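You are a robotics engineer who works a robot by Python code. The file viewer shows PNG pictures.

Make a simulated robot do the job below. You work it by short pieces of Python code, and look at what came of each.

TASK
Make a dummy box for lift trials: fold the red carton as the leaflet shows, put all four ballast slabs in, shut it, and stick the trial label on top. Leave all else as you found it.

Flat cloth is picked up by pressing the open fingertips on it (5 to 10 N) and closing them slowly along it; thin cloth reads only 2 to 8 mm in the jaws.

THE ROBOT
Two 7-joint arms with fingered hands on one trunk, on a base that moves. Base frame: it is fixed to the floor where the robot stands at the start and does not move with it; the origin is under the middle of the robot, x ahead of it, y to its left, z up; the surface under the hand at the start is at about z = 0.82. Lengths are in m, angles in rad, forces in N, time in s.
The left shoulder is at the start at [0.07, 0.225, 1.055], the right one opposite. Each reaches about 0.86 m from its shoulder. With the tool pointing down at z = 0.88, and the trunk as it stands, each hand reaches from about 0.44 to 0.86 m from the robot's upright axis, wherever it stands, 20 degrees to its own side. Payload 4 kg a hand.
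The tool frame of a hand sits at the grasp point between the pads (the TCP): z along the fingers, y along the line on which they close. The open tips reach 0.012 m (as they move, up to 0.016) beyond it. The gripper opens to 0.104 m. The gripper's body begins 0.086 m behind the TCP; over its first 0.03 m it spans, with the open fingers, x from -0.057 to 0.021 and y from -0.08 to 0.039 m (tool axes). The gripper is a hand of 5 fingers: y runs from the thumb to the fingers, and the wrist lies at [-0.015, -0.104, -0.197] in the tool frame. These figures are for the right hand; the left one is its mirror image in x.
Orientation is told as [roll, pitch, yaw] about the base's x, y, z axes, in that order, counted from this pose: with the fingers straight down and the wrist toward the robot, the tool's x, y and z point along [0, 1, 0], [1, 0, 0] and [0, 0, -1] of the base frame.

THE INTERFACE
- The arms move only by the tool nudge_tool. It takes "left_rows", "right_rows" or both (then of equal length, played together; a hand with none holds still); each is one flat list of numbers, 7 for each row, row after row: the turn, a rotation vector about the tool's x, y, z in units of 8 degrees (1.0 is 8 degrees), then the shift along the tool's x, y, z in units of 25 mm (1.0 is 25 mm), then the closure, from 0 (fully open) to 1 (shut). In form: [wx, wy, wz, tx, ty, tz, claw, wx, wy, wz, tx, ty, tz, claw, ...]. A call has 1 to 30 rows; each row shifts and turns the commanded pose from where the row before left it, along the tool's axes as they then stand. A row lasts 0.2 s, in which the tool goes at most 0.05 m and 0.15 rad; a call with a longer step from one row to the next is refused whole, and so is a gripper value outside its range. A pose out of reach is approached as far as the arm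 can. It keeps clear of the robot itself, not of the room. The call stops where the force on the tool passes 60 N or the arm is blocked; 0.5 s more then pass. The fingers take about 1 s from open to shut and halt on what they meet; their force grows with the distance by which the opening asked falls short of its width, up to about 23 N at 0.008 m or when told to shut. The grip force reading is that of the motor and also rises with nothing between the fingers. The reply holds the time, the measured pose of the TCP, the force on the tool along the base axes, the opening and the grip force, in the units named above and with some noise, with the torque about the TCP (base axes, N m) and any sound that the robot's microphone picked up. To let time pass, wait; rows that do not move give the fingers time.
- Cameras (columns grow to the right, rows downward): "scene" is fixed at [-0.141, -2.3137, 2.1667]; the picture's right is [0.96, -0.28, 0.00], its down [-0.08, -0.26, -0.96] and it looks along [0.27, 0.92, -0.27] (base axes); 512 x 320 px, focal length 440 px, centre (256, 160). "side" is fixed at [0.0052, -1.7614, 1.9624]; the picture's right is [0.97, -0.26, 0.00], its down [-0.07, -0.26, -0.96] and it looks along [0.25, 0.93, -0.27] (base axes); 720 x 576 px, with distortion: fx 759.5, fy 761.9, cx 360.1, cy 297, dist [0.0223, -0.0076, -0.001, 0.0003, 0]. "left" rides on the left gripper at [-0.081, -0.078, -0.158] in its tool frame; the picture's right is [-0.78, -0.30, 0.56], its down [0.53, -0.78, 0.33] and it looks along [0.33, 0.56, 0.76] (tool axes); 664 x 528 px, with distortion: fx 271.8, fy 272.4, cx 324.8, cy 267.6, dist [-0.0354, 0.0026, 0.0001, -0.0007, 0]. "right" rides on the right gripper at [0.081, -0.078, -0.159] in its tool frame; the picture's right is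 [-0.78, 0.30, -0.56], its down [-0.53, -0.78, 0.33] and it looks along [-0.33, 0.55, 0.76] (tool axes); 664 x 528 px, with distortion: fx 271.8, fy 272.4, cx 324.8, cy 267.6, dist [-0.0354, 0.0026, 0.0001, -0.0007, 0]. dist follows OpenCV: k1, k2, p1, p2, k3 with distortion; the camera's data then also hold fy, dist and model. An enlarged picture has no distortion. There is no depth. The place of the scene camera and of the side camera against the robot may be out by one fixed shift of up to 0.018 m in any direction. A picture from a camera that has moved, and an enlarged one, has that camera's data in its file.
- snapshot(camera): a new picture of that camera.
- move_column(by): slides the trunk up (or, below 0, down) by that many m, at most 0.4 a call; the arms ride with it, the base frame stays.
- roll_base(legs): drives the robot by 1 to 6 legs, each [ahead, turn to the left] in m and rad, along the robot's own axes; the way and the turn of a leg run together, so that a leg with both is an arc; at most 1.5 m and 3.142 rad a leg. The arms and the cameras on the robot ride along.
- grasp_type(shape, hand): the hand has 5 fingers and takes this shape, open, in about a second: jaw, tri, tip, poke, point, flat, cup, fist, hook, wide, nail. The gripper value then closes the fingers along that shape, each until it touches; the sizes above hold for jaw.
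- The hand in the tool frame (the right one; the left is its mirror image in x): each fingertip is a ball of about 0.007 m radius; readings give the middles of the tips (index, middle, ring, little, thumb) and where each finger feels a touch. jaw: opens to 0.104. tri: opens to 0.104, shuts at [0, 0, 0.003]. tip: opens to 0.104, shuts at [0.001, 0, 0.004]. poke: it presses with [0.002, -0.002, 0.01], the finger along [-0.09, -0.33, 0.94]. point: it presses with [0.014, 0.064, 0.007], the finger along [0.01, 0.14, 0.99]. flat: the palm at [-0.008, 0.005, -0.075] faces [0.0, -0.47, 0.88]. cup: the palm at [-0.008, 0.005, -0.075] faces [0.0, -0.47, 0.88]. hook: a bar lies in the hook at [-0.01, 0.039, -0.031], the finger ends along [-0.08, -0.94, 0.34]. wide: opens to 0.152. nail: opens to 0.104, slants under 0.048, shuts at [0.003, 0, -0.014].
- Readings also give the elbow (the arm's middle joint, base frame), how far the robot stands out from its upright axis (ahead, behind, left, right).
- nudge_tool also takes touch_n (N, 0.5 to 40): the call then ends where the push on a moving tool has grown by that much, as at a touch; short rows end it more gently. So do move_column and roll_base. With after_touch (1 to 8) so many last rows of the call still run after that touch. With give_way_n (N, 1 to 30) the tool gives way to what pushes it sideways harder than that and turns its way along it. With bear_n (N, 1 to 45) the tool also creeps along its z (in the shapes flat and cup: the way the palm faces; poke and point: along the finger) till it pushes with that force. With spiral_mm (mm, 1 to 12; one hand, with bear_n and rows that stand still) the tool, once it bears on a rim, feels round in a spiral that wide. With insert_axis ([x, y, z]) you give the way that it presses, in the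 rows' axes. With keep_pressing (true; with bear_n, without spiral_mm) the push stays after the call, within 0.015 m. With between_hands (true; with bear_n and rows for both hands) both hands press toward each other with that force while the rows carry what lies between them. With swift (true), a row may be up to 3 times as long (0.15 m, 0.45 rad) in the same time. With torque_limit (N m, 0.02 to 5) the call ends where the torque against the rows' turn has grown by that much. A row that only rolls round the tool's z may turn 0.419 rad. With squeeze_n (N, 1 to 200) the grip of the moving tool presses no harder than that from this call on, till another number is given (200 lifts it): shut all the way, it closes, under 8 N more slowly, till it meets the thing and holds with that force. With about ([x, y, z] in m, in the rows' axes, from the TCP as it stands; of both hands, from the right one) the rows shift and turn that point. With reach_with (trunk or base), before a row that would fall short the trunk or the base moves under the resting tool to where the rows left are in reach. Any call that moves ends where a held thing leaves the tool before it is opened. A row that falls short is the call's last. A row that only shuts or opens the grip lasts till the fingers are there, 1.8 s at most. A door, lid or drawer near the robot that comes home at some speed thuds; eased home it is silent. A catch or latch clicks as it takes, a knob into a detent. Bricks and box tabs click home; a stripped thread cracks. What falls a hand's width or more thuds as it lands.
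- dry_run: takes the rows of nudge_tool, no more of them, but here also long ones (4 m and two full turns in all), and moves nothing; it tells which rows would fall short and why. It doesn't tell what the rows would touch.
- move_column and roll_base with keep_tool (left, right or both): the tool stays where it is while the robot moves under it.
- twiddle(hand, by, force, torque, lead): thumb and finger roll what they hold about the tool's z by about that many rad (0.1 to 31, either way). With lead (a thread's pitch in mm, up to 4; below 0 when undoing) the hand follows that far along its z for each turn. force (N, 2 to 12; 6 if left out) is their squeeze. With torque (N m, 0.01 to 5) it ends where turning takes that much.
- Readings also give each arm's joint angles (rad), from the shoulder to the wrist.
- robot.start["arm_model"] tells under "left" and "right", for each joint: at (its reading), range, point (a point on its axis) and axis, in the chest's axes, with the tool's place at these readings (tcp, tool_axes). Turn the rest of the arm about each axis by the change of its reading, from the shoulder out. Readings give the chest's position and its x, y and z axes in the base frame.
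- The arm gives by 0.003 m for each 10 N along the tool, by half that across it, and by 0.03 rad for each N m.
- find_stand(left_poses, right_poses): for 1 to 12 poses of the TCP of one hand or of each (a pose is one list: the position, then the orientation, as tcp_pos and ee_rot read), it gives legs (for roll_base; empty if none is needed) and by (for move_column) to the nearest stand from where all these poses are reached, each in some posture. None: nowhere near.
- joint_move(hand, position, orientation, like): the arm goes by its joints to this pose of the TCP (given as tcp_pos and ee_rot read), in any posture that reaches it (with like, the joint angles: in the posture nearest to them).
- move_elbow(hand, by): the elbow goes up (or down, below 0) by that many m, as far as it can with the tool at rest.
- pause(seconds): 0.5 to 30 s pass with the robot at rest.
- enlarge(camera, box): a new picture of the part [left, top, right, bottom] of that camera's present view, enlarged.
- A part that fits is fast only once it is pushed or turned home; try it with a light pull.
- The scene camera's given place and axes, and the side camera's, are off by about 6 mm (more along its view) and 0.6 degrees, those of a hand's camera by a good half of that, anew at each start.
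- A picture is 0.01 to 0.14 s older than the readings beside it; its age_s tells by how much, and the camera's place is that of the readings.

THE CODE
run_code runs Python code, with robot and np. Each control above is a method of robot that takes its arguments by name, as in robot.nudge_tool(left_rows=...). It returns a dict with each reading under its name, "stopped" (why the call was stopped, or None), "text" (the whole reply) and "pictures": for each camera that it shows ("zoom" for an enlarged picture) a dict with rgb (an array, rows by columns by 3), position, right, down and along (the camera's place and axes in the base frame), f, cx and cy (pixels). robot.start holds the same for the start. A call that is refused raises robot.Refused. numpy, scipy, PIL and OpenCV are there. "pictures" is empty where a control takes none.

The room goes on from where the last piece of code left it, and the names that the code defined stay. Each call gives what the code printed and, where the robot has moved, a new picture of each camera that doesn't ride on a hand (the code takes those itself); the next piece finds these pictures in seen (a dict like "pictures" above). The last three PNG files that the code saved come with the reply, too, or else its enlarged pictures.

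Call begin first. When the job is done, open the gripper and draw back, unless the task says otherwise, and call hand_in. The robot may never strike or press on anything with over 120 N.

Request:
begin()

```text
The code runs in /workdir/runs/start0.
time: 0.0
left_tcp_pos: [0.3749, 0.5072, 1.0506]
left_ee_rot: [-0.001, -0.001, -0.001]
left_force: [-0.1, 0.2, 0.6]
left_ft_torque: [0.0, 0.02, -0.01]
left_width: 0.1038
left_grip_force: 0.0
left_shape: jaw
left_fingertips: [[-0.006, 0.0582, 0.0035], [0.0111, 0.0586, 0.0042], [0.028, 0.0597, -0.0001], [0.0436, 0.0568, -0.0195], [0.0002, -0.0593, 0.0015]]
left_joint angles: [0.951, 1.99, -0.546, 1.892, 1.899, -1.258, 0.093]
left_elbow: [-0.0236, 0.5292, 1.1411]
right_tcp_pos: [0.4372, 0.0602, 1.0617]
right_ee_rot: [0.001, -0.001, -0.001]
right_force: [0.0, -0.1, -1.4]
right_ft_torque: [-0.01, -0.03, 0.0]
right_width: 0.1038
right_grip_force: 0.1
right_shape: jaw
right_fingertips: [[0.0057, 0.0582, 0.0028], [-0.0104, 0.0583, 0.0047], [-0.0283, 0.0589, -0.0001], [-0.0425, 0.0562, -0.0189], [-0.0001, -0.0587, 0.0015]]
right_joint angles: [2.03, 0.164, -1.367, 1.806, -1.712, 1.78, -1.531]
right_elbow: [0.3656, -0.2603, 1.2044]
trunk travel left (down, up): [-0.55, 0.39]
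robot x, y, heading: [0.0001, -0.0016, 0.0]
stands out: [0.513, 0.27, 0.596, 0.319]
chest position: [-0.0001, 0.001, 1.0542]
chest axes: [[1.0, 0.0, -0.0001], [0.0, 1.0, -0.0002], [0.0001, 0.0002, 1.0]]
at 0 s; pictures: scene, side
```

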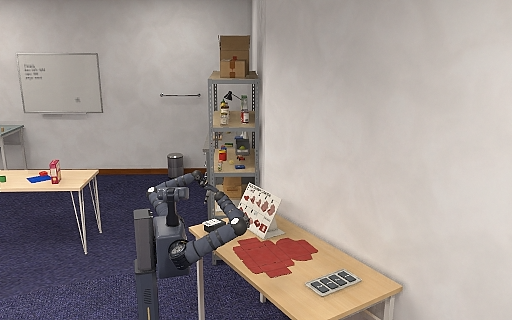

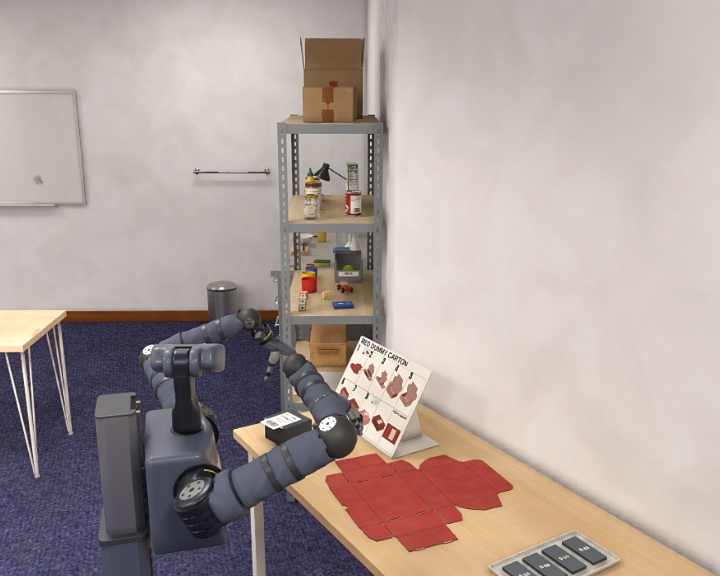

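```python
from PIL import Image
import json
def save(p,name):
    Image.fromarray(p['rgb']).save(name)
for c in ['left','right']:
    r=robot.snapshot(camera=c)
    print(r['text'][:300])
    p=r['pictures'][c]; save(p,c+'.png'); print({k:v for k,v in p.items() if k!='rgb'})
r=robot.enlarge(camera='side',box=[320,325,450,465]); save(r['pictures']['zoom'],'z.png')
print(robot.start.keys()); print(robot.start['arm_model'])
```

```text
taken
{'position': array([0.2982, 0.4261, 1.2098]), 'right': array([-0.2977, -0.7764, -0.5554]), 'down': array([-0.7763,  0.5355, -0.3325]), 'along': array([ 0.5555,  0.3322, -0.7622]), 'f': 271.8, 'cx': 324.8, 'cy': 267.6, 'fy': 272.4, 'dist': array([-0.0354,  0.0026,  0.0001, -0.0007,  0.    ]), 'model': 'radial', 'age_s': 0.039}
taken
{'position': array([0.3579, 0.1411, 1.2214]), 'right': array([ 0.297 , -0.7763,  0.5559]), 'down': array([-0.7773, -0.5347, -0.3314]), 'along': array([ 0.5545, -0.3338, -0.7623]), 'f': 271.8, 'cx': 324.8, 'cy': 267.6, 'fy': 272.4, 'dist': array([-0.0354,  0.0026,  0.0001, -0.0007,  0.    ]), 'model': 'radial', 'age_s': 0.04}
dict_keys(['stopped', 'text', 'time', 'left_tcp_pos', 'left_ee_rot', 'left_force', 'left_ft_torque', 'left_width', 'left_grip_force', 'left_shape', 'left_fingertips', 'left_joint angles', 'left_elbow', 'right_tcp_pos', 'right_ee_rot', 'right_force', 'right_ft_torque', 'right_width', 'right_grip_force', 'right_shape', 'right_fingertips', 'right_joint angles', 'right_elbow', 'trunk travel left (down, up)', 'robot x, y, heading', 'stands out', 'chest position', 'chest axes', 'pictures', 'arm_model'])
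{'left': {'at': [0.95155, 1.99002, -0.54542, 1.89264, 1.89857, -1.25821, 0.0932], 'range': [[-1.15192, 2.96706], [-0.40143, 2.56563], [-2.56563, 2.56563], [0.03491, 2.51327], [-2.86234, 2.86234], [-2.00713, 2.00713], [-3.00197, 3.00197]], 'point': [[0.0699, 0.1548, 0.0001], [0.0699, 0.2248, 0.0001], [0.0371, 0.3152, 0.0235], [-0.0219, 0.5304, 0.0866], [0.0708, 0.5403, 0.1259], [0.2693, 0.5216, 0.1944], [0.3024, 0.5216, 0.1505]], 'axis': [[0.0, -1.0, -0.0002], [0.5804, -0.0002, 0.8143], [0.3314, -0.9134, -0.2364], [0.3348, 0.3481, -0.8756], [-0.9416, 0.0887, -0.3247], [-0.0743, -0.9956, -0.0566], [-0.6019, -0.0005, 0.7985]], 'slides': [False, False, False, False, False, False, False], 'tcp': [0.3738, 0.5067, -0.0029], 'tool_axes': [[0.0, 1.0, 0.0006], [1.0, 0.0, 0.0002], [0.0002, 0.0006, -1.0]]}, 'right': {'at': [2.03017, 0.16424, -1.36694, 1.80729, -1.71164, 1.77989, -1.53153], 'range': [[-1.15192, 2.96706], [-0.40143, 2.56563], [-2.56563, 2.56563], [0.03491, 2.51327], [-2.86234, 2.86234], [-2.00713, 2.00713], [-3.00197, 3.00197]], 'point': [[0.0699, -0.1552, 0.0], [0.0699, -0.2252, 0.0], [0.1574, -0.2414, 0.0433], [0.3627, -0.2599, 0.1495], [0.3648, -0.1616, 0.1734], [0.3321, 0.0445, 0.2035], [0.3652, 0.0445, 0.1596]], 'axis': [[0.0, -1.0, -0.0002], [0.4435, 0.0002, -0.8963], [0.8842, -0.1636, 0.4375], [-0.464, -0.2, 0.863], [-0.155, 0.9775, 0.1432], [-0.7984, -0.0386, -0.6009], [0.6013, 0.0, -0.799]], 'slides': [False, False, False, False, False, False, False], 'tcp': [0.4365, 0.0595, 0.0062], 'tool_axes': [[0.0006, 1.0, 0.0005], [1.0, -0.0006, -0.0006], [-0.0006, 0.0005, -1.0]]}}
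at 0 s; pictures: left.png, right.png, z.png
```

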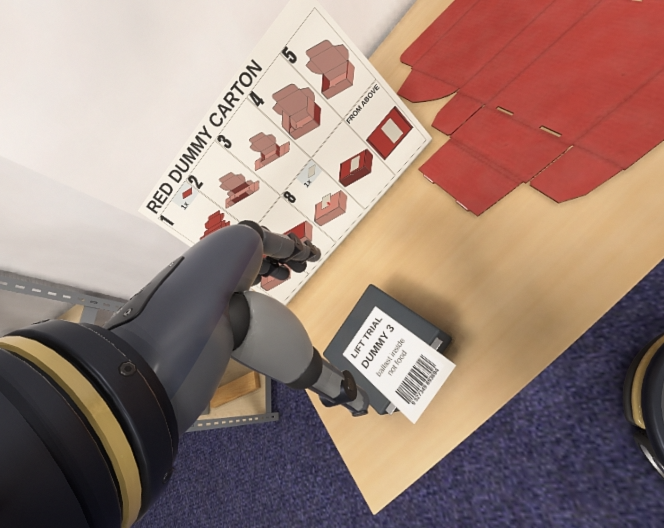

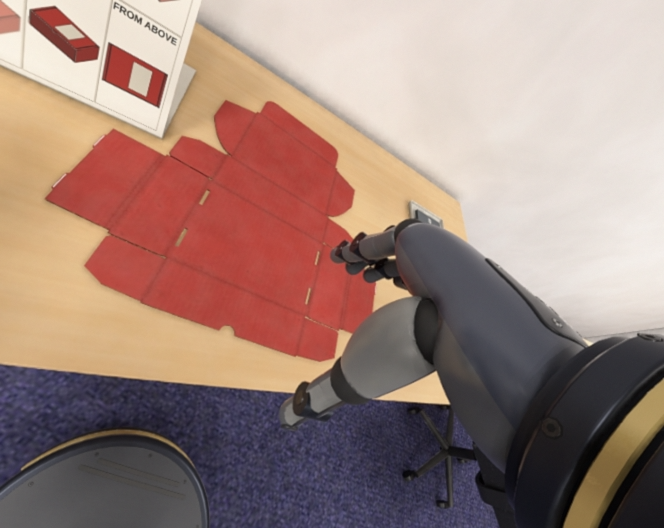

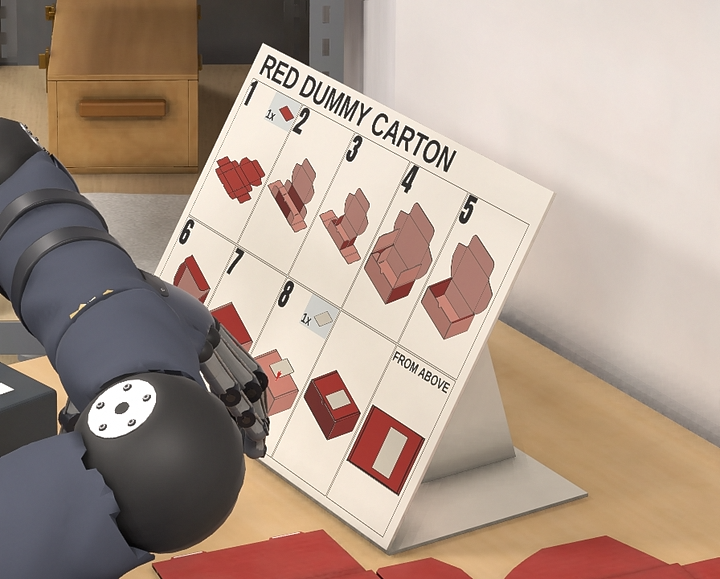

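```python
r=robot.enlarge(camera='left',box=[160,90,310,270]); save(r['pictures']['zoom'],'z1.png')
r=robot.enlarge(camera='left',box=[250,20,390,160]); save(r['pictures']['zoom'],'z2.png')
r=robot.enlarge(camera='left',box=[270,90,430,260]); save(r['pictures']['zoom'],'z3.png')
print({k:v for k,v in r['pictures']['zoom'].items() if k!='rgb'}, r['pictures']['zoom']['rgb'].shape)
```

```text
{'position': array([0.2982, 0.4261, 1.2098]), 'right': array([-0.2977, -0.7764, -0.5554]), 'down': array([-0.7763,  0.5355, -0.3325]), 'along': array([ 0.5555,  0.3322, -0.7622]), 'f': 820.3, 'cx': 253.6, 'cy': 546.3, 'age_s': 0.039} (524, 664, 3)
at 0 s; pictures: z1.png, z2.png, z3.png
```

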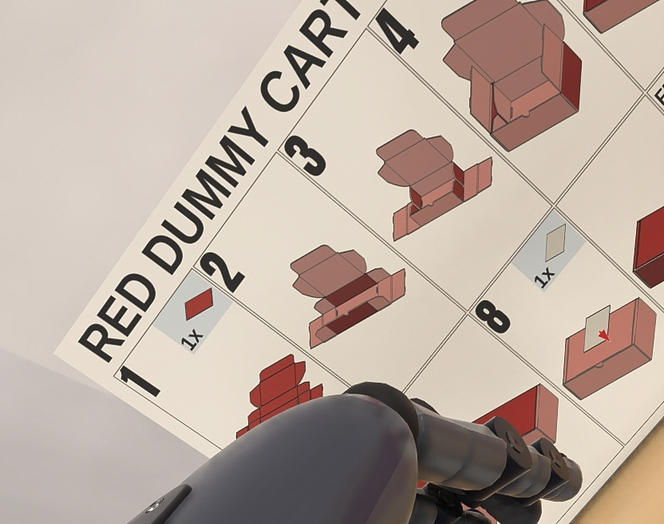

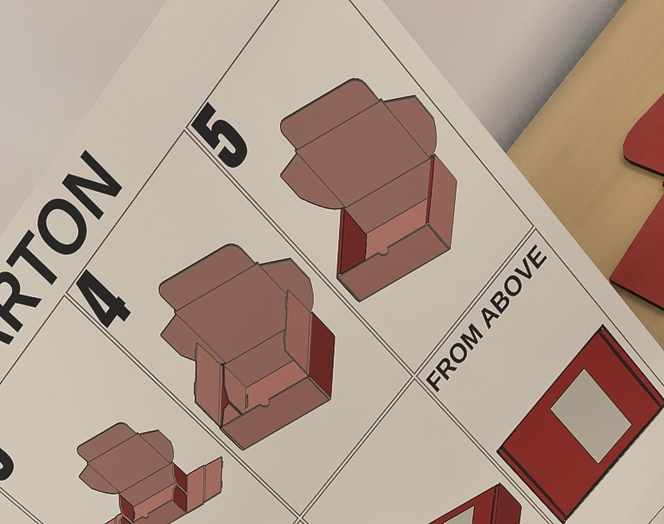

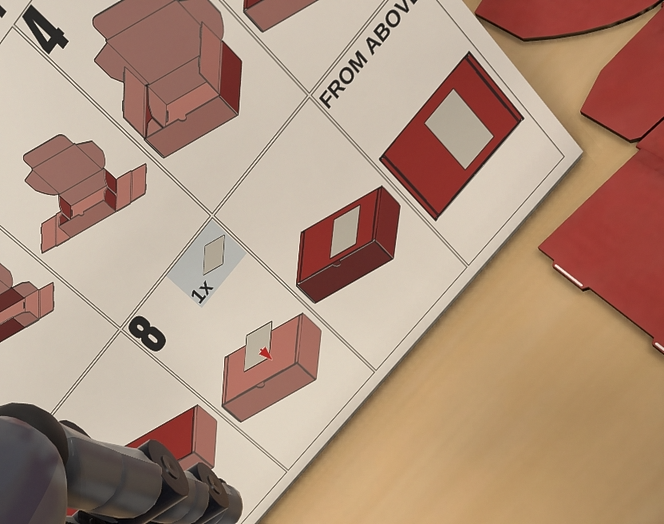

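```python
import cv2, time
from scipy.spatial.transform import Rotation as Rot
np.set_printoptions(precision=4,suppress=True,linewidth=160)
R0=np.array([[0,1,0],[1,0,0],[0,0,-1.]]).T
def Rof(rpy): return Rot.from_euler('xyz',rpy).as_matrix()@R0
def rpyof(R): return Rot.from_matrix(R@R0.T).as_euler('xyz')
S=dict(robot.start)
GR={'left':0.,'right':0.}
def upd(r):
    for k,v in r.items():
        if k not in('pictures',): S[k]=v
    return r
def pose(h): return np.array(S[h+'_tcp_pos'],float), Rof(S[h+'_ee_rot'])
def rep(hs=('left','right')):
    if isinstance(hs,str): hs=[hs]
    for h in hs:
        print(h,'p',np.array(S[h+'_tcp_pos']),'rpy',np.degrees(S[h+'_ee_rot']).round(1),'F',S[h+'_force'],'w',S[h+'_width'],'gf',S[h+'_grip_force'])
    if S.get('stopped'): print('STOPPED',S['stopped'])
def mkrows(p0,R0_,wps,g):
    rows=[];p=p0;R=R0_
    for i,(p1,R1) in enumerate(wps):
        w=Rot.from_matrix(R.T@R1).as_rotvec(); t=R.T@(p1-p)
        gg=g[i] if hasattr(g,'__len__') else g
        rows+=list(w/np.radians(8))+list(t/0.025)+[float(gg)]
        p,R=p1,R1
    return [float(x) for x in rows]
def interp(p0,Ra,p1,Rb,n):
    w=Rot.from_matrix(Ra.T@Rb).as_rotvec()
    return [(p0+(p1-p0)*(i/n),Ra@Rot.from_rotvec(w*i/n).as_matrix()) for i in range(1,n+1)]
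def nsteps(p0,Ra,p1,Rb,ds,da):
    return int(max(1,np.ceil(np.linalg.norm(p1-p0)/ds),np.ceil(Rot.from_matrix(Ra.T@Rb).magnitude()/da)))
def extra(r):
    t=r['text']
    keys=[k for k in r.keys()]
    L=[l for l in t.split('\n') if not any(l.startswith(k+':') for k in ['time','left_tcp_pos','left_ee_rot','left_force','left_ft_torque','left_width','left_grip_force','left_shape','left_fingertips','left_joint angles','left_elbow','right_tcp_pos','right_ee_rot','right_force','right_ft_torque','right_width','right_grip_force','right_shape','right_fingertips','right_joint angles','right_elbow','trunk travel left (down, up)','robot x, y, heading','stands out','chest position','chest axes'])]
    return ' | '.join(L)
def goto(h,p=None,R=None,g=None,ds=0.03,da=0.12,quiet=False,**kw):
    p0,Ra=pose(h)
    p=p0 if p is None else np.array(p,float); R=Ra if R is None else R
    if g is not None: GR[h]=g
    n=nsteps(p0,Ra,p,R,ds,da)
    wps=interp(p0,Ra,p,R,n)
    rows=mkrows(p0,Ra,wps,GR[h])
    for i in range(0,n,30):
        r=upd(robot.nudge_tool(**{h+'_rows':rows[i*7:(i+30)*7]},**kw))
        if r['stopped']: break
    if not quiet: rep(h); print('  ',extra(r))
    return r
def ray(pic,u,v):
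    f=pic['f'];fy=pic.get('fy',f)
    if 'dist' in pic:
        K=np.array([[f,0,pic['cx']],[0,fy,pic['cy']],[0,0,1.]])
        x,y=cv2.undistortPoints(np.array([[[u,v]]],float),K,np.array(pic['dist']))[0,0]
    else: x=(u-pic['cx'])/f;y=(v-pic['cy'])/fy
    d=np.array(pic['along'])+x*np.array(pic['right'])+y*np.array(pic['down'])
    return np.array(pic['position']),d/np.linalg.norm(d)
def onz(pic,u,v,z):
    o,d=ray(pic,u,v); return o+d*(z-o[2])/d[2]
def proj(pic,P):
    P=np.asarray(P,float); q=P-np.array(pic['position'])
    zc=q@np.array(pic['along']); x=q@np.array(pic['right'])/zc; y=q@np.array(pic['down'])/zc
    if 'dist' in pic:
        k1,k2,p1,p2,k3=pic['dist']; r2=x*x+y*y; s=1+k1*r2+k2*r2*r2+k3*r2**3
        x,y=x*s+2*p1*x*y+p2*(r2+2*x*x), y*s+p1*(r2+2*y*y)+2*p2*x*y
    u=pic['f']*x+pic['cx']; v=pic.get('fy',pic['f'])*y+pic['cy']
    u=np.where(zc>0.01,u,-1e4); v=np.where(zc>0.01,v,-1e4)
    return np.stack([u,v],-1)
def tri(obs):
    A=np.zeros((3,3));b=np.zeros(3)
    rs=[ray(*o) for o in obs]
    for o,d in rs:
        M=np.eye(3)-np.outer(d,d);A+=M;b+=M@o
    P=np.linalg.solve(A,b)
    return P,[float(np.linalg.norm(np.cross(P-o,d))) for o,d in rs]
def snap(c,name=None):
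    p=robot.snapshot(camera=c)['pictures'][c]
    if name: save(p,name)
    return p
def zoom(c,box,name=None):
    p=robot.enlarge(camera=c,box=[int(b) for b in box])['pictures']['zoom']
    if name: save(p,name)
    return p
PL0=snap('left');PR0=snap('right');PS0=snap('side')
p,R=pose('left')
goto('left',p+np.array([-0.06,0.10,0.02]),Rof([0,0,0.0]))
PL1=snap('left','l.png')
```

```text
left p [0.3147 0.6075 1.0733] rpy [-0.1 -0.2 -0.1] F [-0.4, 0.4, 0.0] w 0.1038 gf 0.1
   left joints allow a turn about the tool's z of: [0.873, -3.316]
at 1 s; pictures: scene, side, l.png
```

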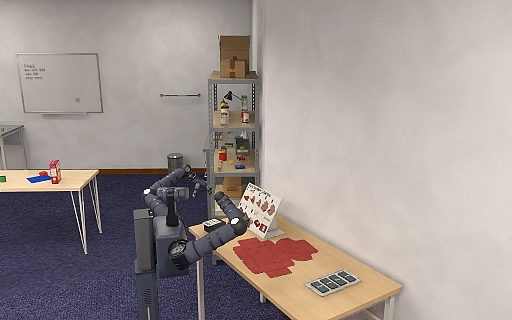

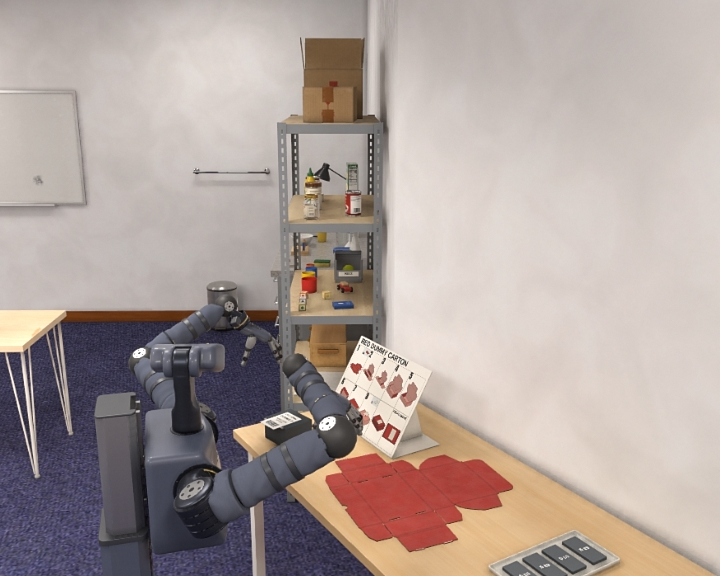

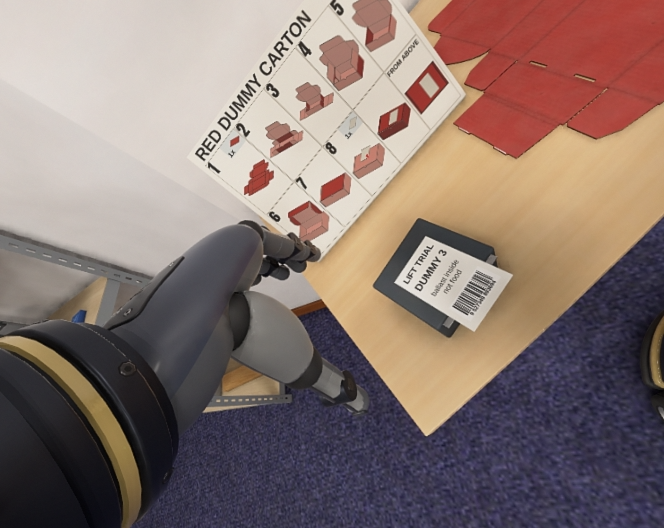

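```python
def rotsave(p,name,ang):
    Image.fromarray(p['rgb']).rotate(ang,resample=Image.BICUBIC,expand=True).save(name)
a=zoom('left',[265,155,375,255]); rotsave(a,'z1.png',-48)
a=zoom('left',[215,75,345,205]); rotsave(a,'z2.png',-48)
a=zoom('left',[365,205,525,345],'z3.png')
```

```text
at 1 s; pictures: z1.png, z2.png, z3.png
```

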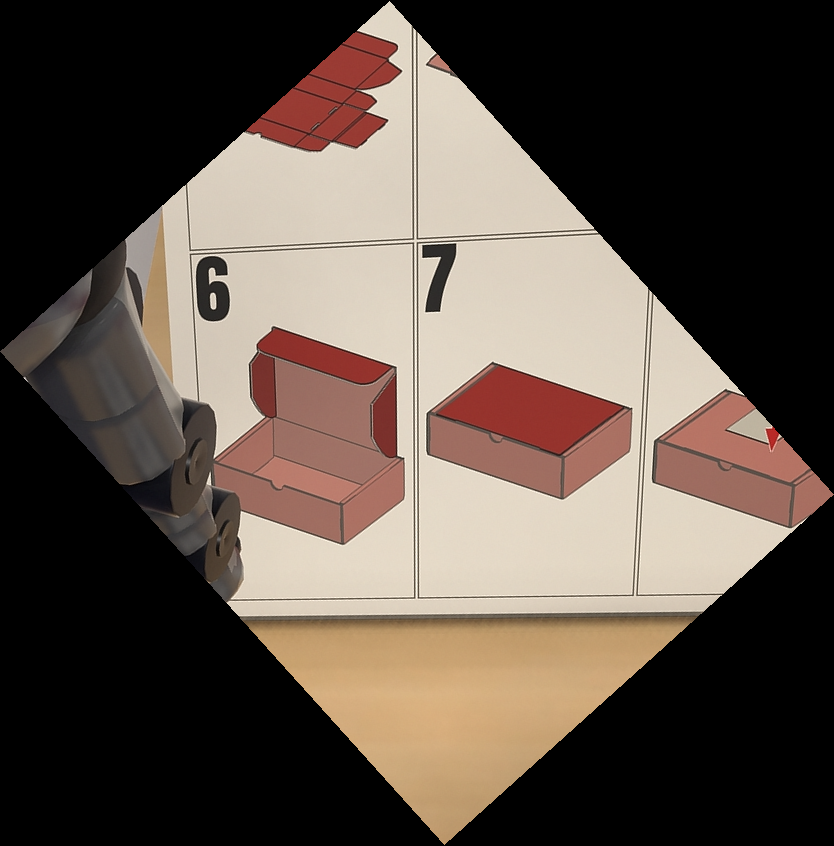

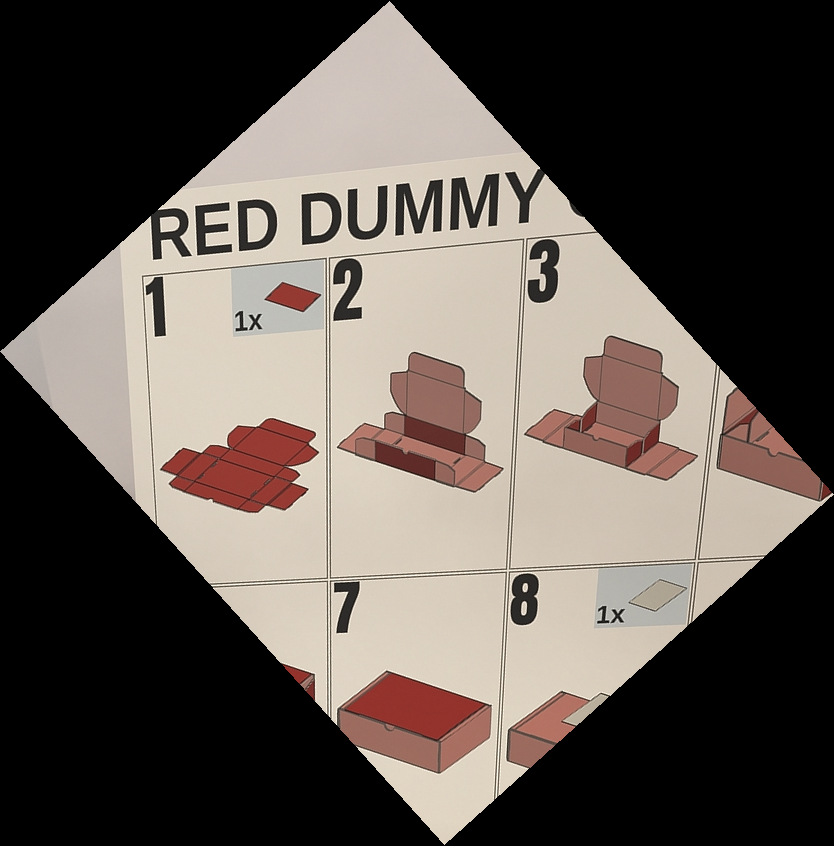

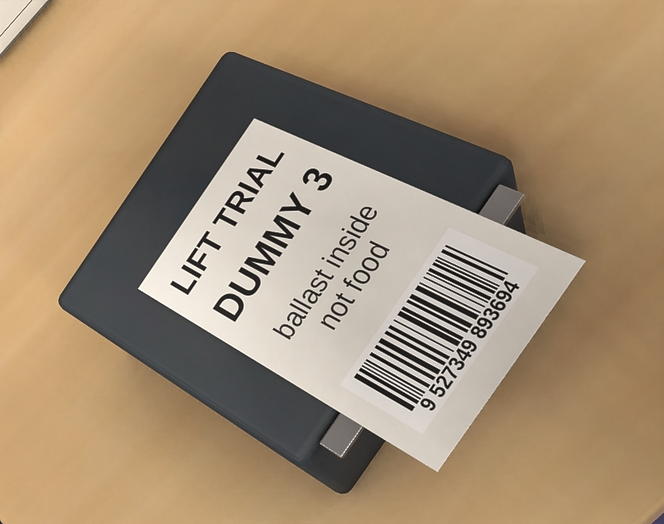

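```python
def ortho(pic,x0,x1,y0,y1,z,res=0.001,grid=0.05,name=None):
    xs=np.arange(x1,x0,-res); ys=np.arange(y1,y0,-res)
    X,Y=np.meshgrid(xs,ys,indexing='ij')
    uv=proj(pic,np.stack([X,Y,np.full_like(X,z)],-1)).astype(np.float32)
    im=cv2.remap(np.ascontiguousarray(pic['rgb']),uv[...,0],uv[...,1],cv2.INTER_CUBIC)
    if grid:
        for x in np.arange(np.ceil(x0/grid)*grid,x1,grid):
            r=int(round((x1-x)/res)); 
            cv2.line(im,(0,r),(8,r),(0,255,255),1); cv2.putText(im,'%.2f'%x,(10,r+4),0,0.4,(0,255,255),1)
            for y in np.arange(np.ceil(y0/grid)*grid,y1,grid):
                c=int(round((y1-y)/res)); cv2.drawMarker(im,(c,r),(0,255,255),0,5,1)
        for y in np.arange(np.ceil(y0/grid)*grid,y1,grid):
            c=int(round((y1-y)/res)); cv2.putText(im,'%.2f'%y,(c-14,12),0,0.4,(0,255,255),1)
    if name: Image.fromarray(im).save(name)
    return im
ortho(PR0,0.3,1.05,-0.6,0.45,0.82,name='o1.png')
ortho(PL0,0.3,1.05,-0.3,0.7,0.82,name='o2.png')
zs=zoom('side',[310,420,640,576]); ortho(zs,0.3,1.05,-0.7,0.4,0.82,name='o3.png')
```

```text
at 1 s; pictures: o1.png, o2.png, o3.png
```

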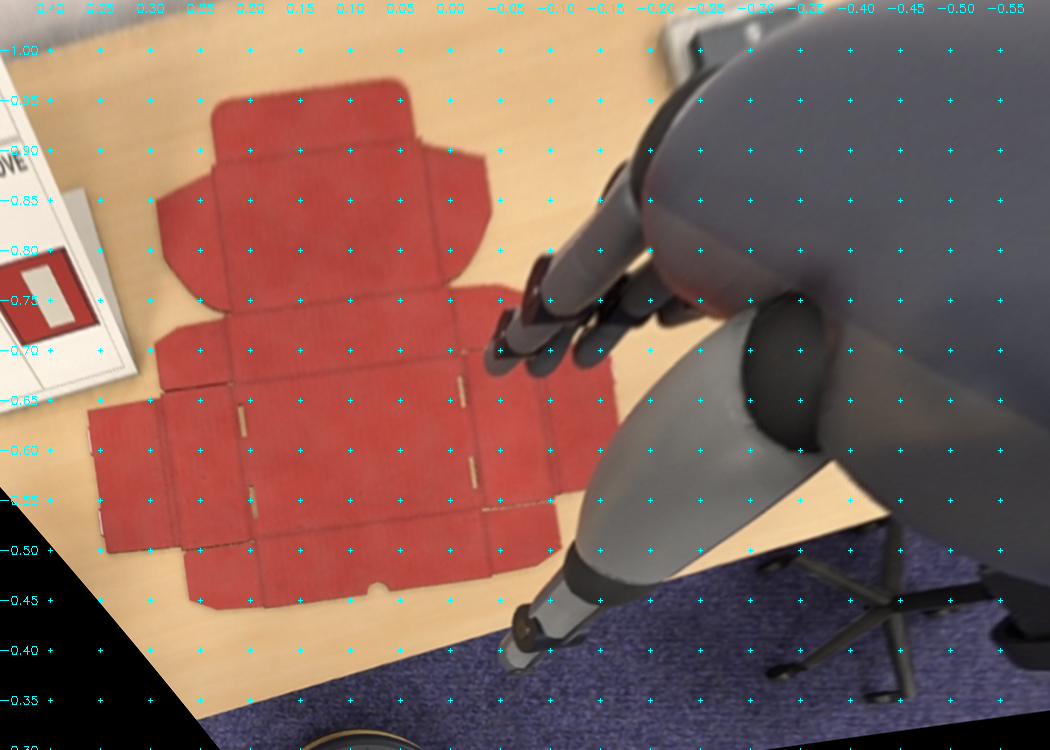

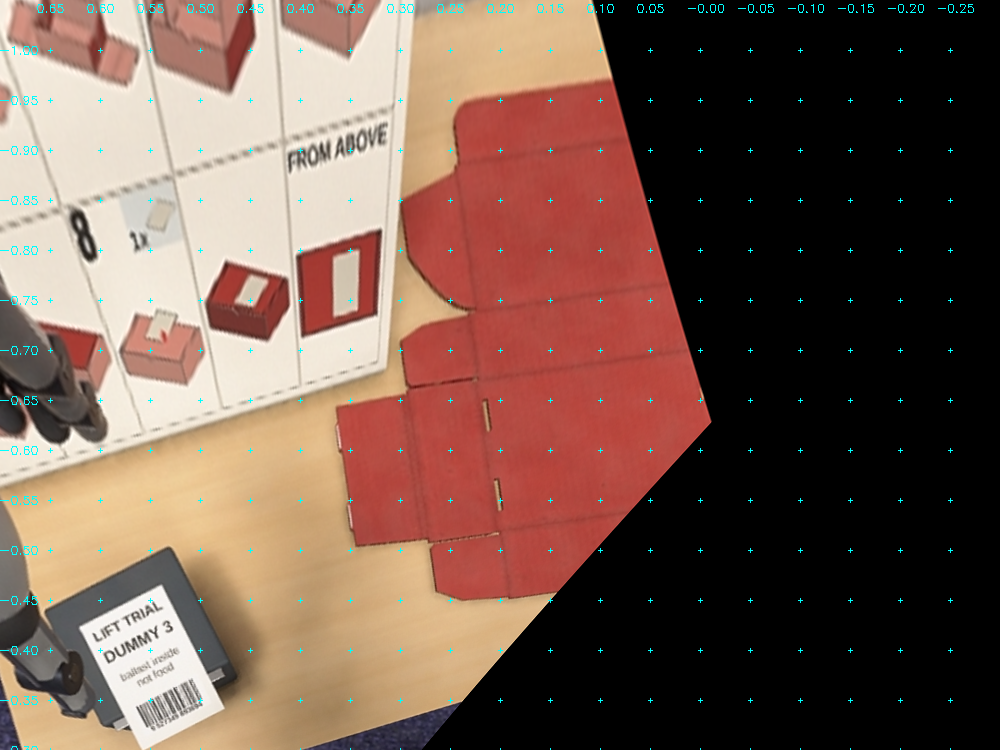

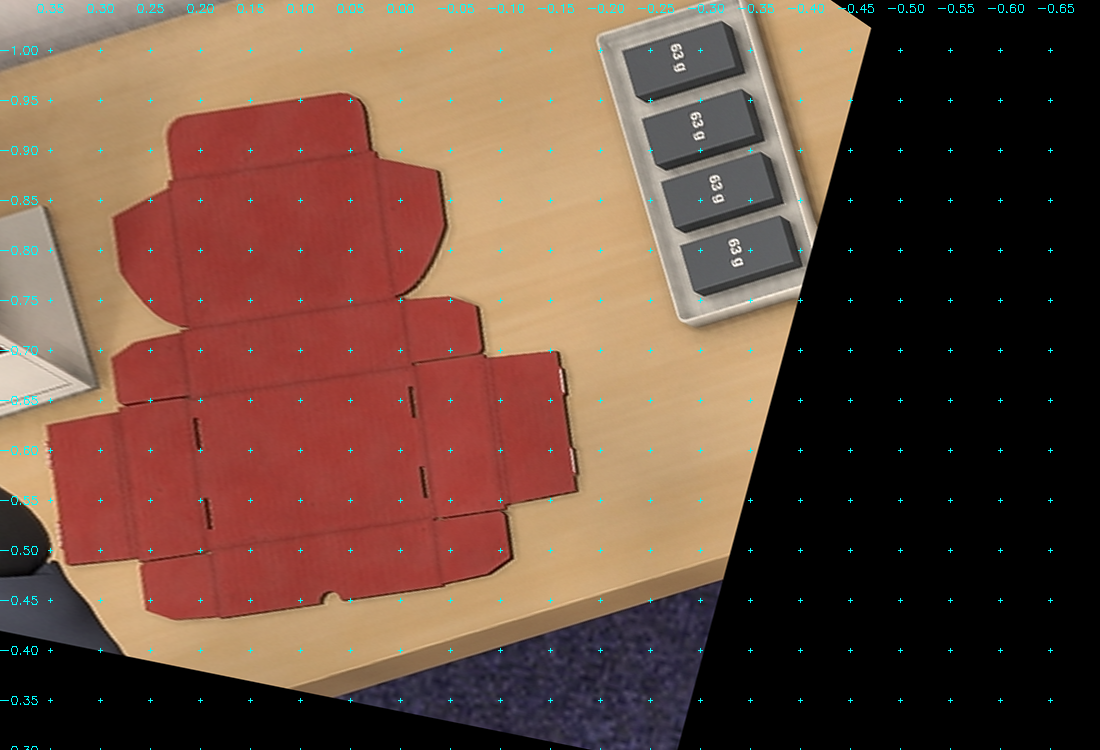

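```python
a=zoom('side',[350,470,470,566],'z1.png')
a=zoom('side',[410,440,530,536],'z2.png')
a=zoom('left',[440,30,580,170],'z3.png')
```

```text
at 1 s; pictures: z1.png, z2.png, z3.png
```

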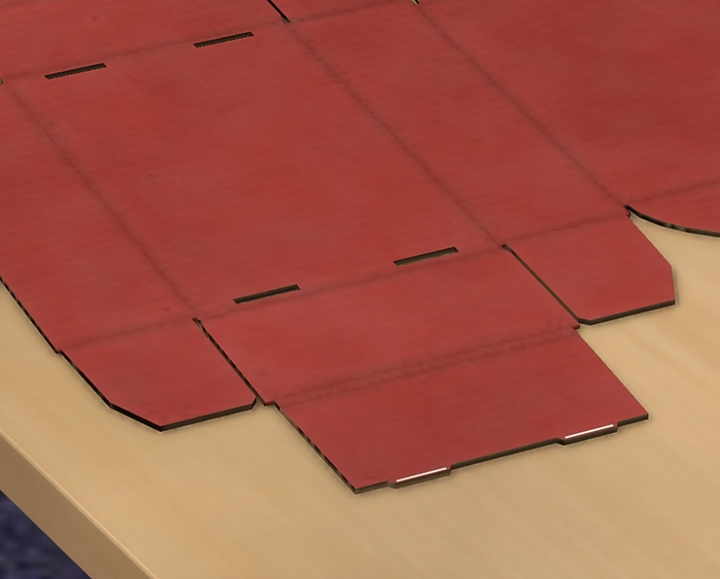

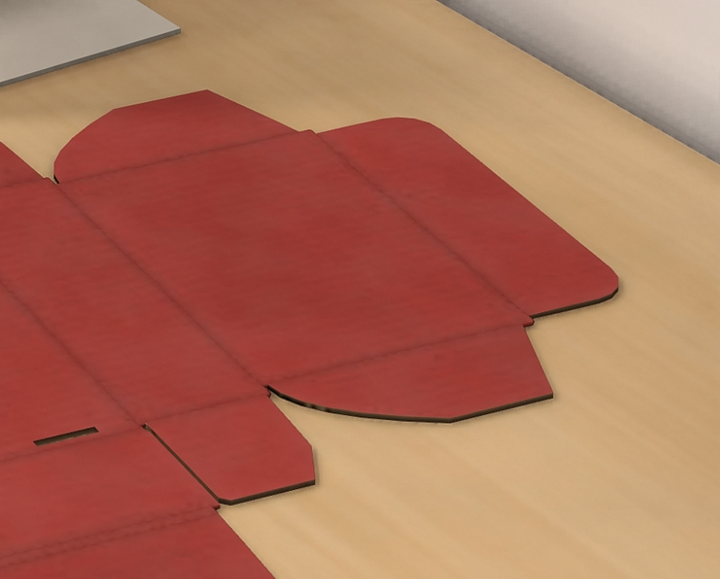

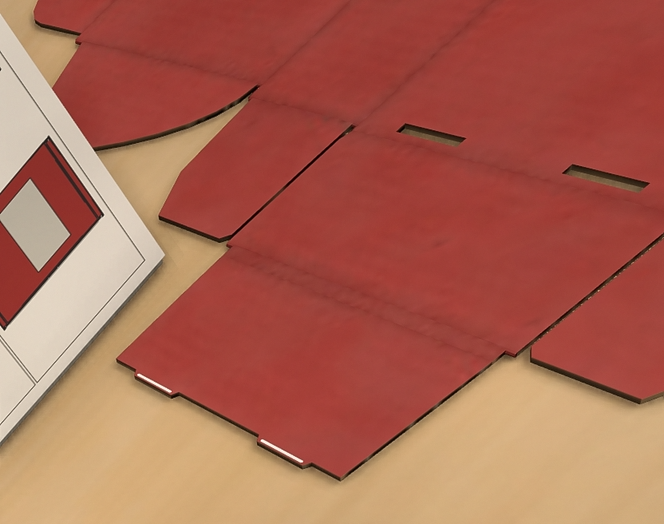

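```python
goto('right',[0.62,-0.10,1.02],Rof([0,0,0]))
r=upd(robot.grasp_type(shape='nail',hand='right')); print(r['text'])
def grip(h,g,n=1,**kw):
    GR[h]=g
    r=upd(robot.nudge_tool(**{h+'_rows':[0,0,0,0,0,0,float(g)]*n},**kw)); return r
def zoomP(c,P,half,name=None):
    pic=snap(c); u,v=proj(pic,P)
    H,W=pic['rgb'].shape[:2]
    hw=half*W/H
    box=[max(0,u-hw),max(0,v-half),min(W,u+hw),min(H,v+half)]
    return zoom(c,box,name)
ims=[]
for g in [0,0.55,0.75,1.0]:
    r=grip('right',g); print(g,S['right_width'],S['right_fingertips'])
    ims.append(zoomP('side',pose('right')[0]+[-0.02,0,0.05],48)['rgb'])
Image.fromarray(np.vstack([np.hstack(ims[:2]),np.hstack(ims[2:])])).save('z1.png')
```

```text
right p [ 0.6204 -0.0988  1.0202] rpy [ 0.1  0.1 -0.1] F [-0.3, 0.7, 0.5] w 0.1038 gf 0.0
   right joints allow a turn about the tool's z of: [1.745, -0.698]
time: 4.6
left_tcp_pos: [0.3142, 0.607, 1.073]
left_ee_rot: [-0.001, -0.001, -0.001]
left_force: [0.3, 0.3, 0.2]
left_ft_torque: [0.02, 0.0, 0.03]
left_width: 0.1038
left_grip_force: 0.0
left_shape: jaw
left_fingertips: [[-0.006, 0.0582, 0.0035], [0.0111, 0.0586, 0.0042], [0.028, 0.0597, -0.0001], [0.0436, 0.0568, -0.0195], [0.0002, -0.0593, 0.0015]]
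left_joint angles: [1.087, 2.065, -0.684, 1.607, 2.016, -1.382, -0.276]
left_elbow: [-0.0532, 0.5232, 1.1354]
right_tcp_pos: [0.6204, -0.099, 1.0204]
right_ee_rot: [0.001, -0.001, -0.003]
right_force: [1.0, 0.2, -0.6]
right_ft_torque: [-0.01, 0.0, 0.01]
right_width: 0.1032
right_grip_force: 0.1
right_shape: nail
right_fingertips: [[0.0014, 0.0577, 0.0028], [-0.0087, -0.0034, -0.0453], [-0.0251, -0.007, -0.0517], [-0.0371, -0.0091, -0.0564], [-0.0001, -0.0587, 0.0015]]
right_joint angles: [1.894, 0.515, -1.531, 1.543, -1.848, 1.445, -2.101]
right_elbow: [0.3525, -0.3702, 1.1507]
trunk travel left (down, up): [-0.55, 0.39]
robot x, y, heading: [0.0001, -0.0016, 0.0]
stands out: [0.687, 0.27, 0.67, 0.438]
chest position: [-0.0001, 0.0009, 1.0537]
chest axes: [[1.0, 0.0, -0.0001], [0.0, 1.0, -0.0002], [0.0001, 0.0002, 1.0]]
0 0.1039 [[0.0, 0.0576, 0.0023], [-0.0092, -0.0032, -0.0464], [-0.0249, -0.0066, -0.0542], [-0.0374, -0.0071, -0.0603], [-0.0003, -0.0592, 0.0023]]
0.55 0.0462 [[0.0004, 0.0305, -0.0134], [-0.0093, -0.0045, -0.0473], [-0.0249, -0.0066, -0.0542], [-0.0363, -0.0081, -0.0615], [0.0017, -0.0308, -0.0146]]
0.75 0.0249 [[0.0029, 0.0179, -0.0151], [-0.0096, -0.0036, -0.0477], [-0.0243, -0.0067, -0.0553], [-0.0363, -0.0081, -0.0615], [0.002, -0.0197, -0.0166]]
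1.0 0.0002 [[0.0037, 0.0049, -0.0131], [-0.009, -0.0035, -0.0473], [-0.0244, -0.007, -0.055], [-0.037, -0.0075, -0.0612], [0.0014, -0.0071, -0.0143]]
at 10 s; pictures: scene, side, z1.png
```

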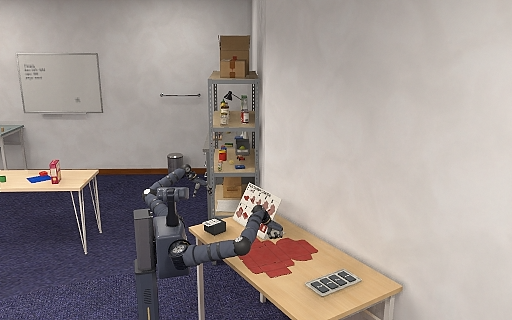

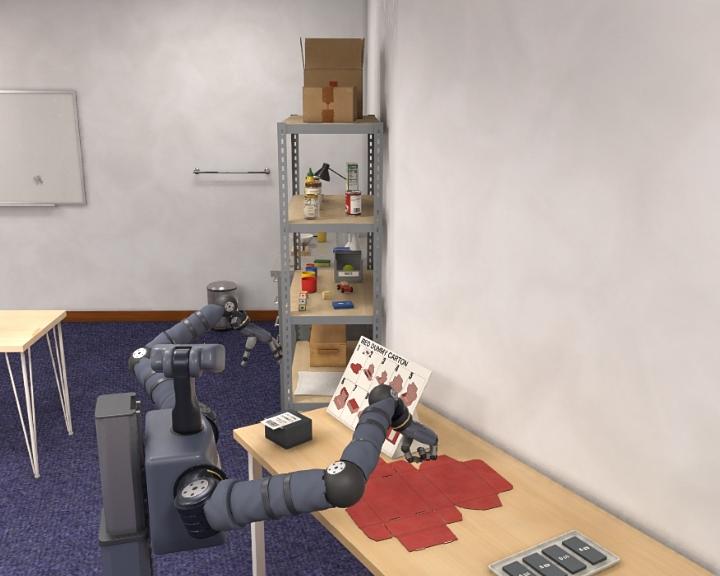

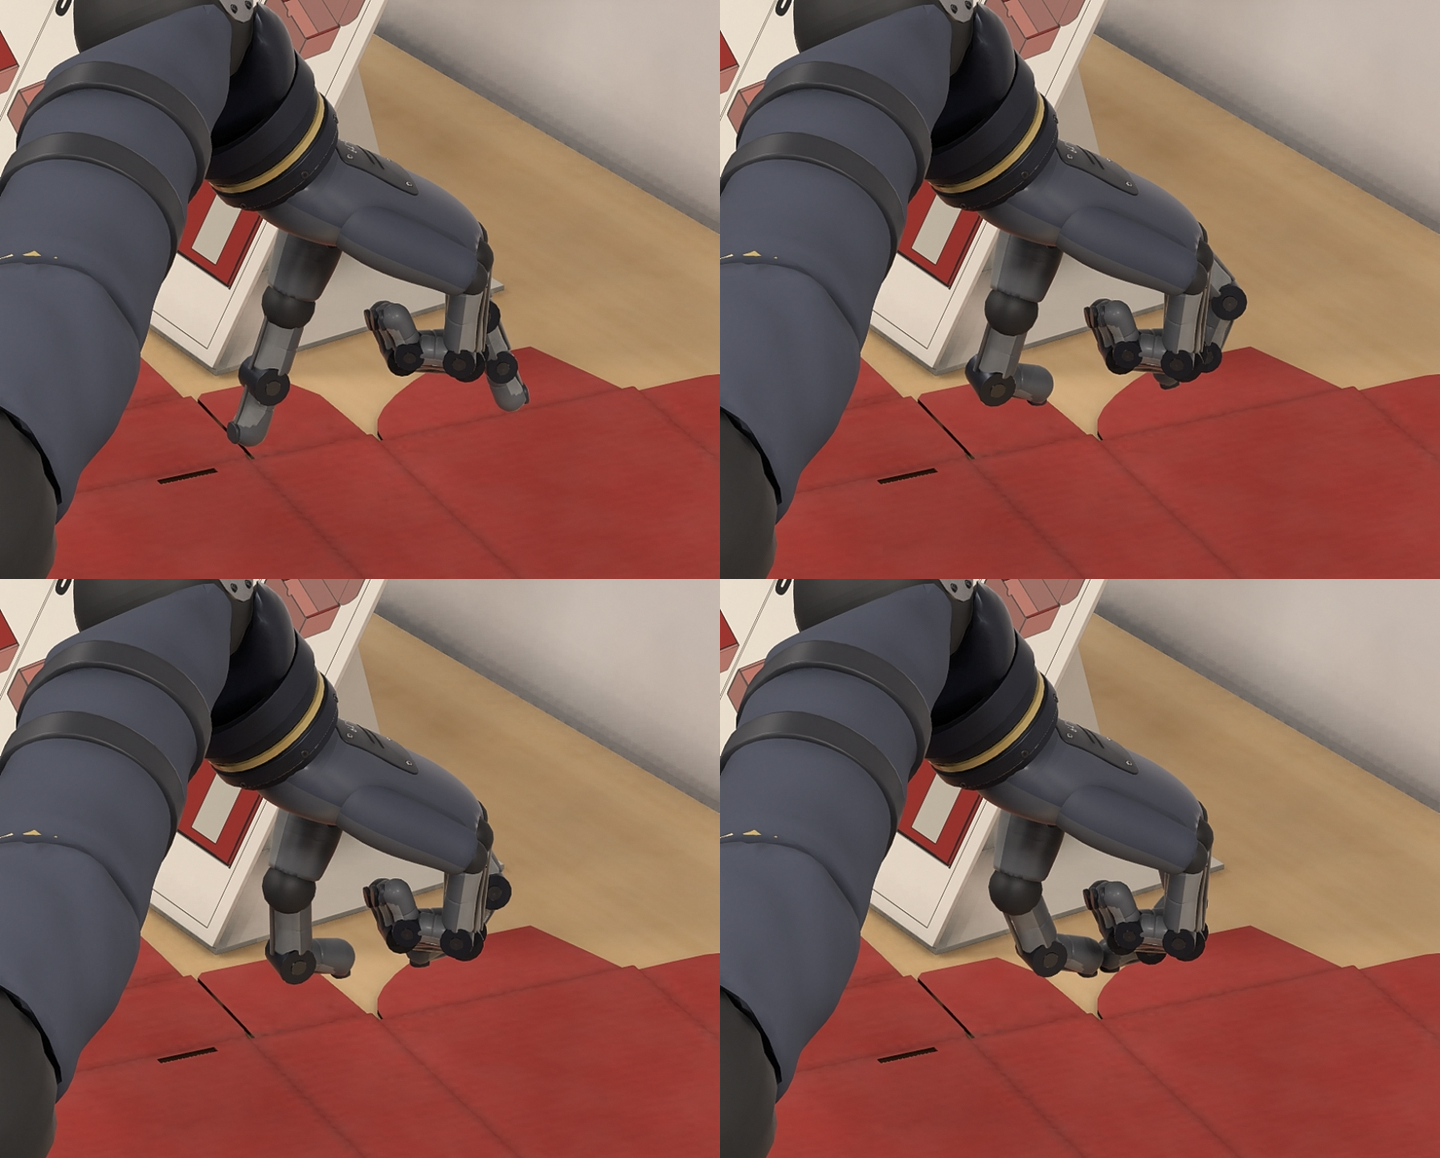

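```python
r=grip('right',0.55)
a=snap('right','r.png')
p,R=pose('right')
a=zoomP('right',p+R@np.array([0,0,-0.015]),70,'z1.png')
a=zoomP('side',p+R@np.array([0,0,-0.015]),25,'z2.png')
print(S['right_fingertips'])
```

```text
[[0.0015, 0.0316, -0.0142], [-0.0085, -0.0045, -0.0477], [-0.0249, -0.0073, -0.0554], [-0.0372, -0.008, -0.0623], [0.001, -0.0309, -0.0143]]
at 11 s; pictures: scene, side, r.png, z1.png, z2.png
```

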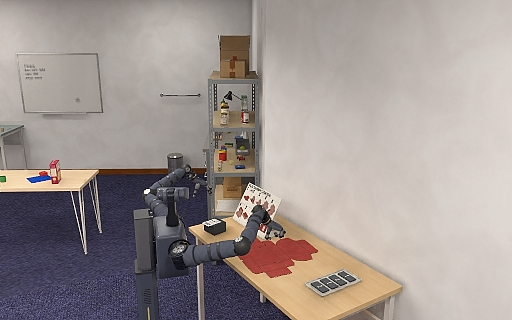

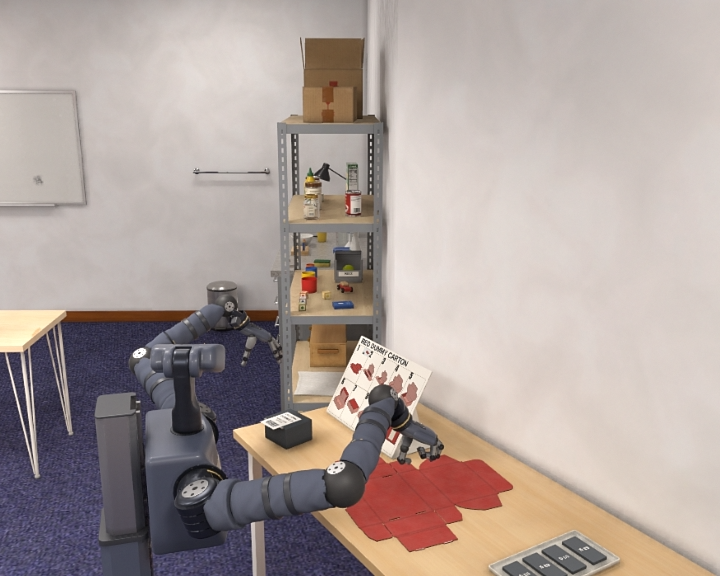

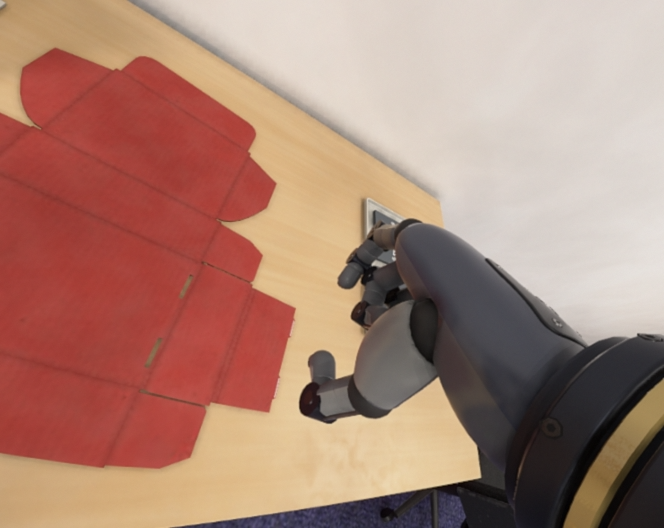

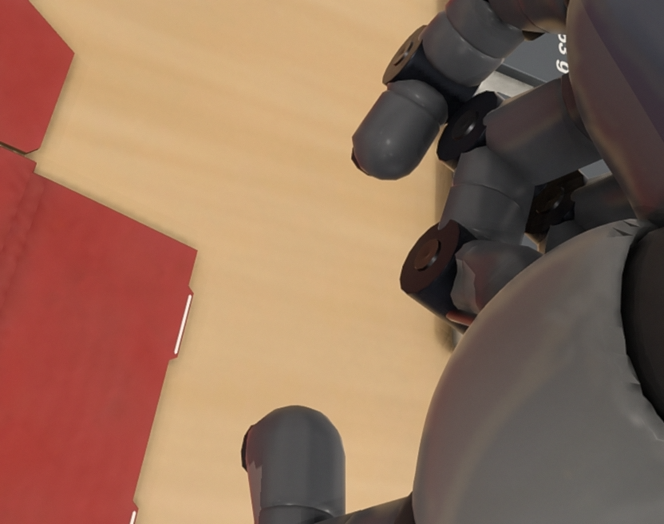

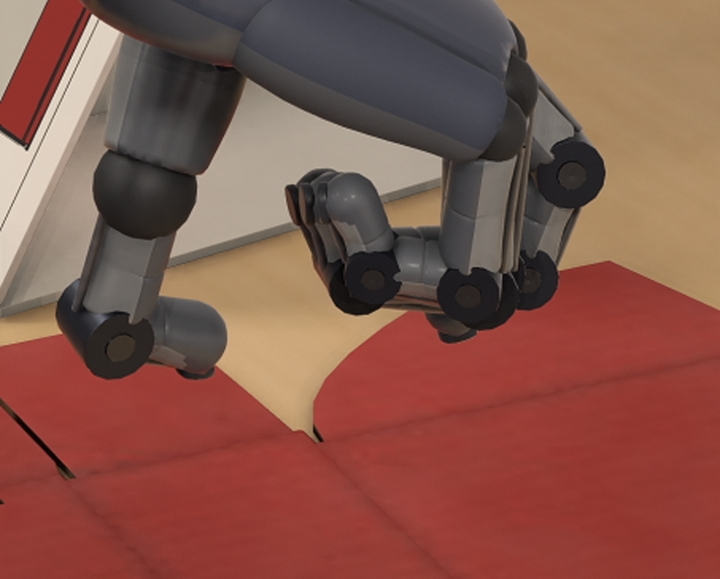

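```python
PR1=snap('right')
goto('right',[0.60,-0.26,0.87],Rof([0,0,0]))
PR2=snap('right','r.png')
r=goto('right',[0.60,-0.26,0.80],ds=0.003,touch_n=2)
print(r['text'])
```

```text
right p [ 0.5974 -0.2618  0.8699] rpy [ 0.1 -0.1 -0.1] F [-0.1, -0.3, -0.4] w 0.0475 gf 0.0
   right joints allow a turn about the tool's z of: [2.967, -0.524]
right p [ 0.6014 -0.2584  0.8143] rpy [ 0.1 -0.1 -0.1] F [0.6, 0.5, 0.2] w 0.0469 gf 0.0
STOPPED stopped in row 22 (right hand): the force on the tool changed by as much as was asked; the commanded pose now lies on the row's line, as far along as the tool got
   right_touch: [[0.0045, 0.028, -0.0057], -, -, -, -] | right joints allow a turn about the tool's z of: [5.411, -0.524] | stopped in row 22 (right hand): the force on the tool changed by as much as was asked; the commanded pose now lies on the row's line, as far along as the tool got
time: 17.8
left_tcp_pos: [0.3144, 0.6083, 1.0735]
left_ee_rot: [-0.001, -0.001, -0.001]
left_force: [-0.5, 1.2, 0.6]
left_ft_torque: [0.01, 0.02, 0.0]
left_width: 0.1038
left_grip_force: 0.0
left_shape: jaw
left_fingertips: [[-0.006, 0.0582, 0.0035], [0.0111, 0.0586, 0.0042], [0.028, 0.0597, -0.0001], [0.0436, 0.0568, -0.0195], [0.0002, -0.0593, 0.0015]]
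left_joint angles: [1.093, 2.068, -0.696, 1.613, 2.016, -1.375, -0.278]
left_elbow: [-0.0526, 0.5241, 1.1386]
right_tcp_pos: [0.6014, -0.2584, 0.8143]
right_ee_rot: [0.001, -0.001, -0.001]
right_force: [0.6, 0.5, 0.2]
right_ft_torque: [-0.02, -0.02, 0.03]
right_width: 0.0469
right_grip_force: 0.0
right_shape: nail
right_fingertips: [[0.0015, 0.0316, -0.0142], [-0.0085, -0.0045, -0.0477], [-0.0249, -0.0073, -0.0554], [-0.0372, -0.008, -0.0623], [0.001, -0.0309, -0.0143]]
right_touch: [[0.0045, 0.028, -0.0057], -, -, -, -]
right_joint angles: [1.548, 0.969, -1.679, 1.787, -2.147, 1.044, -2.142]
right_elbow: [0.2731, -0.4841, 1.0494]
right joints allow a turn about the tool's z of: [5.411, -0.524]
trunk travel left (down, up): [-0.552, 0.388]
robot x, y, heading: [0.0001, -0.0016, 0.0]
stands out: [0.671, 0.27, 0.67, 0.556]
chest position: [0.0, 0.0008, 1.057]
chest axes: [[1.0, 0.0, 0.0001], [0.0, 1.0, -0.0001], [-0.0001, 0.0001, 1.0]]
stopped in row 22 (right hand): the force on the tool changed by as much as was asked; the commanded pose now lies on the row's line, as far along as the tool got
at 18 s; pictures: scene, side, r.png
```

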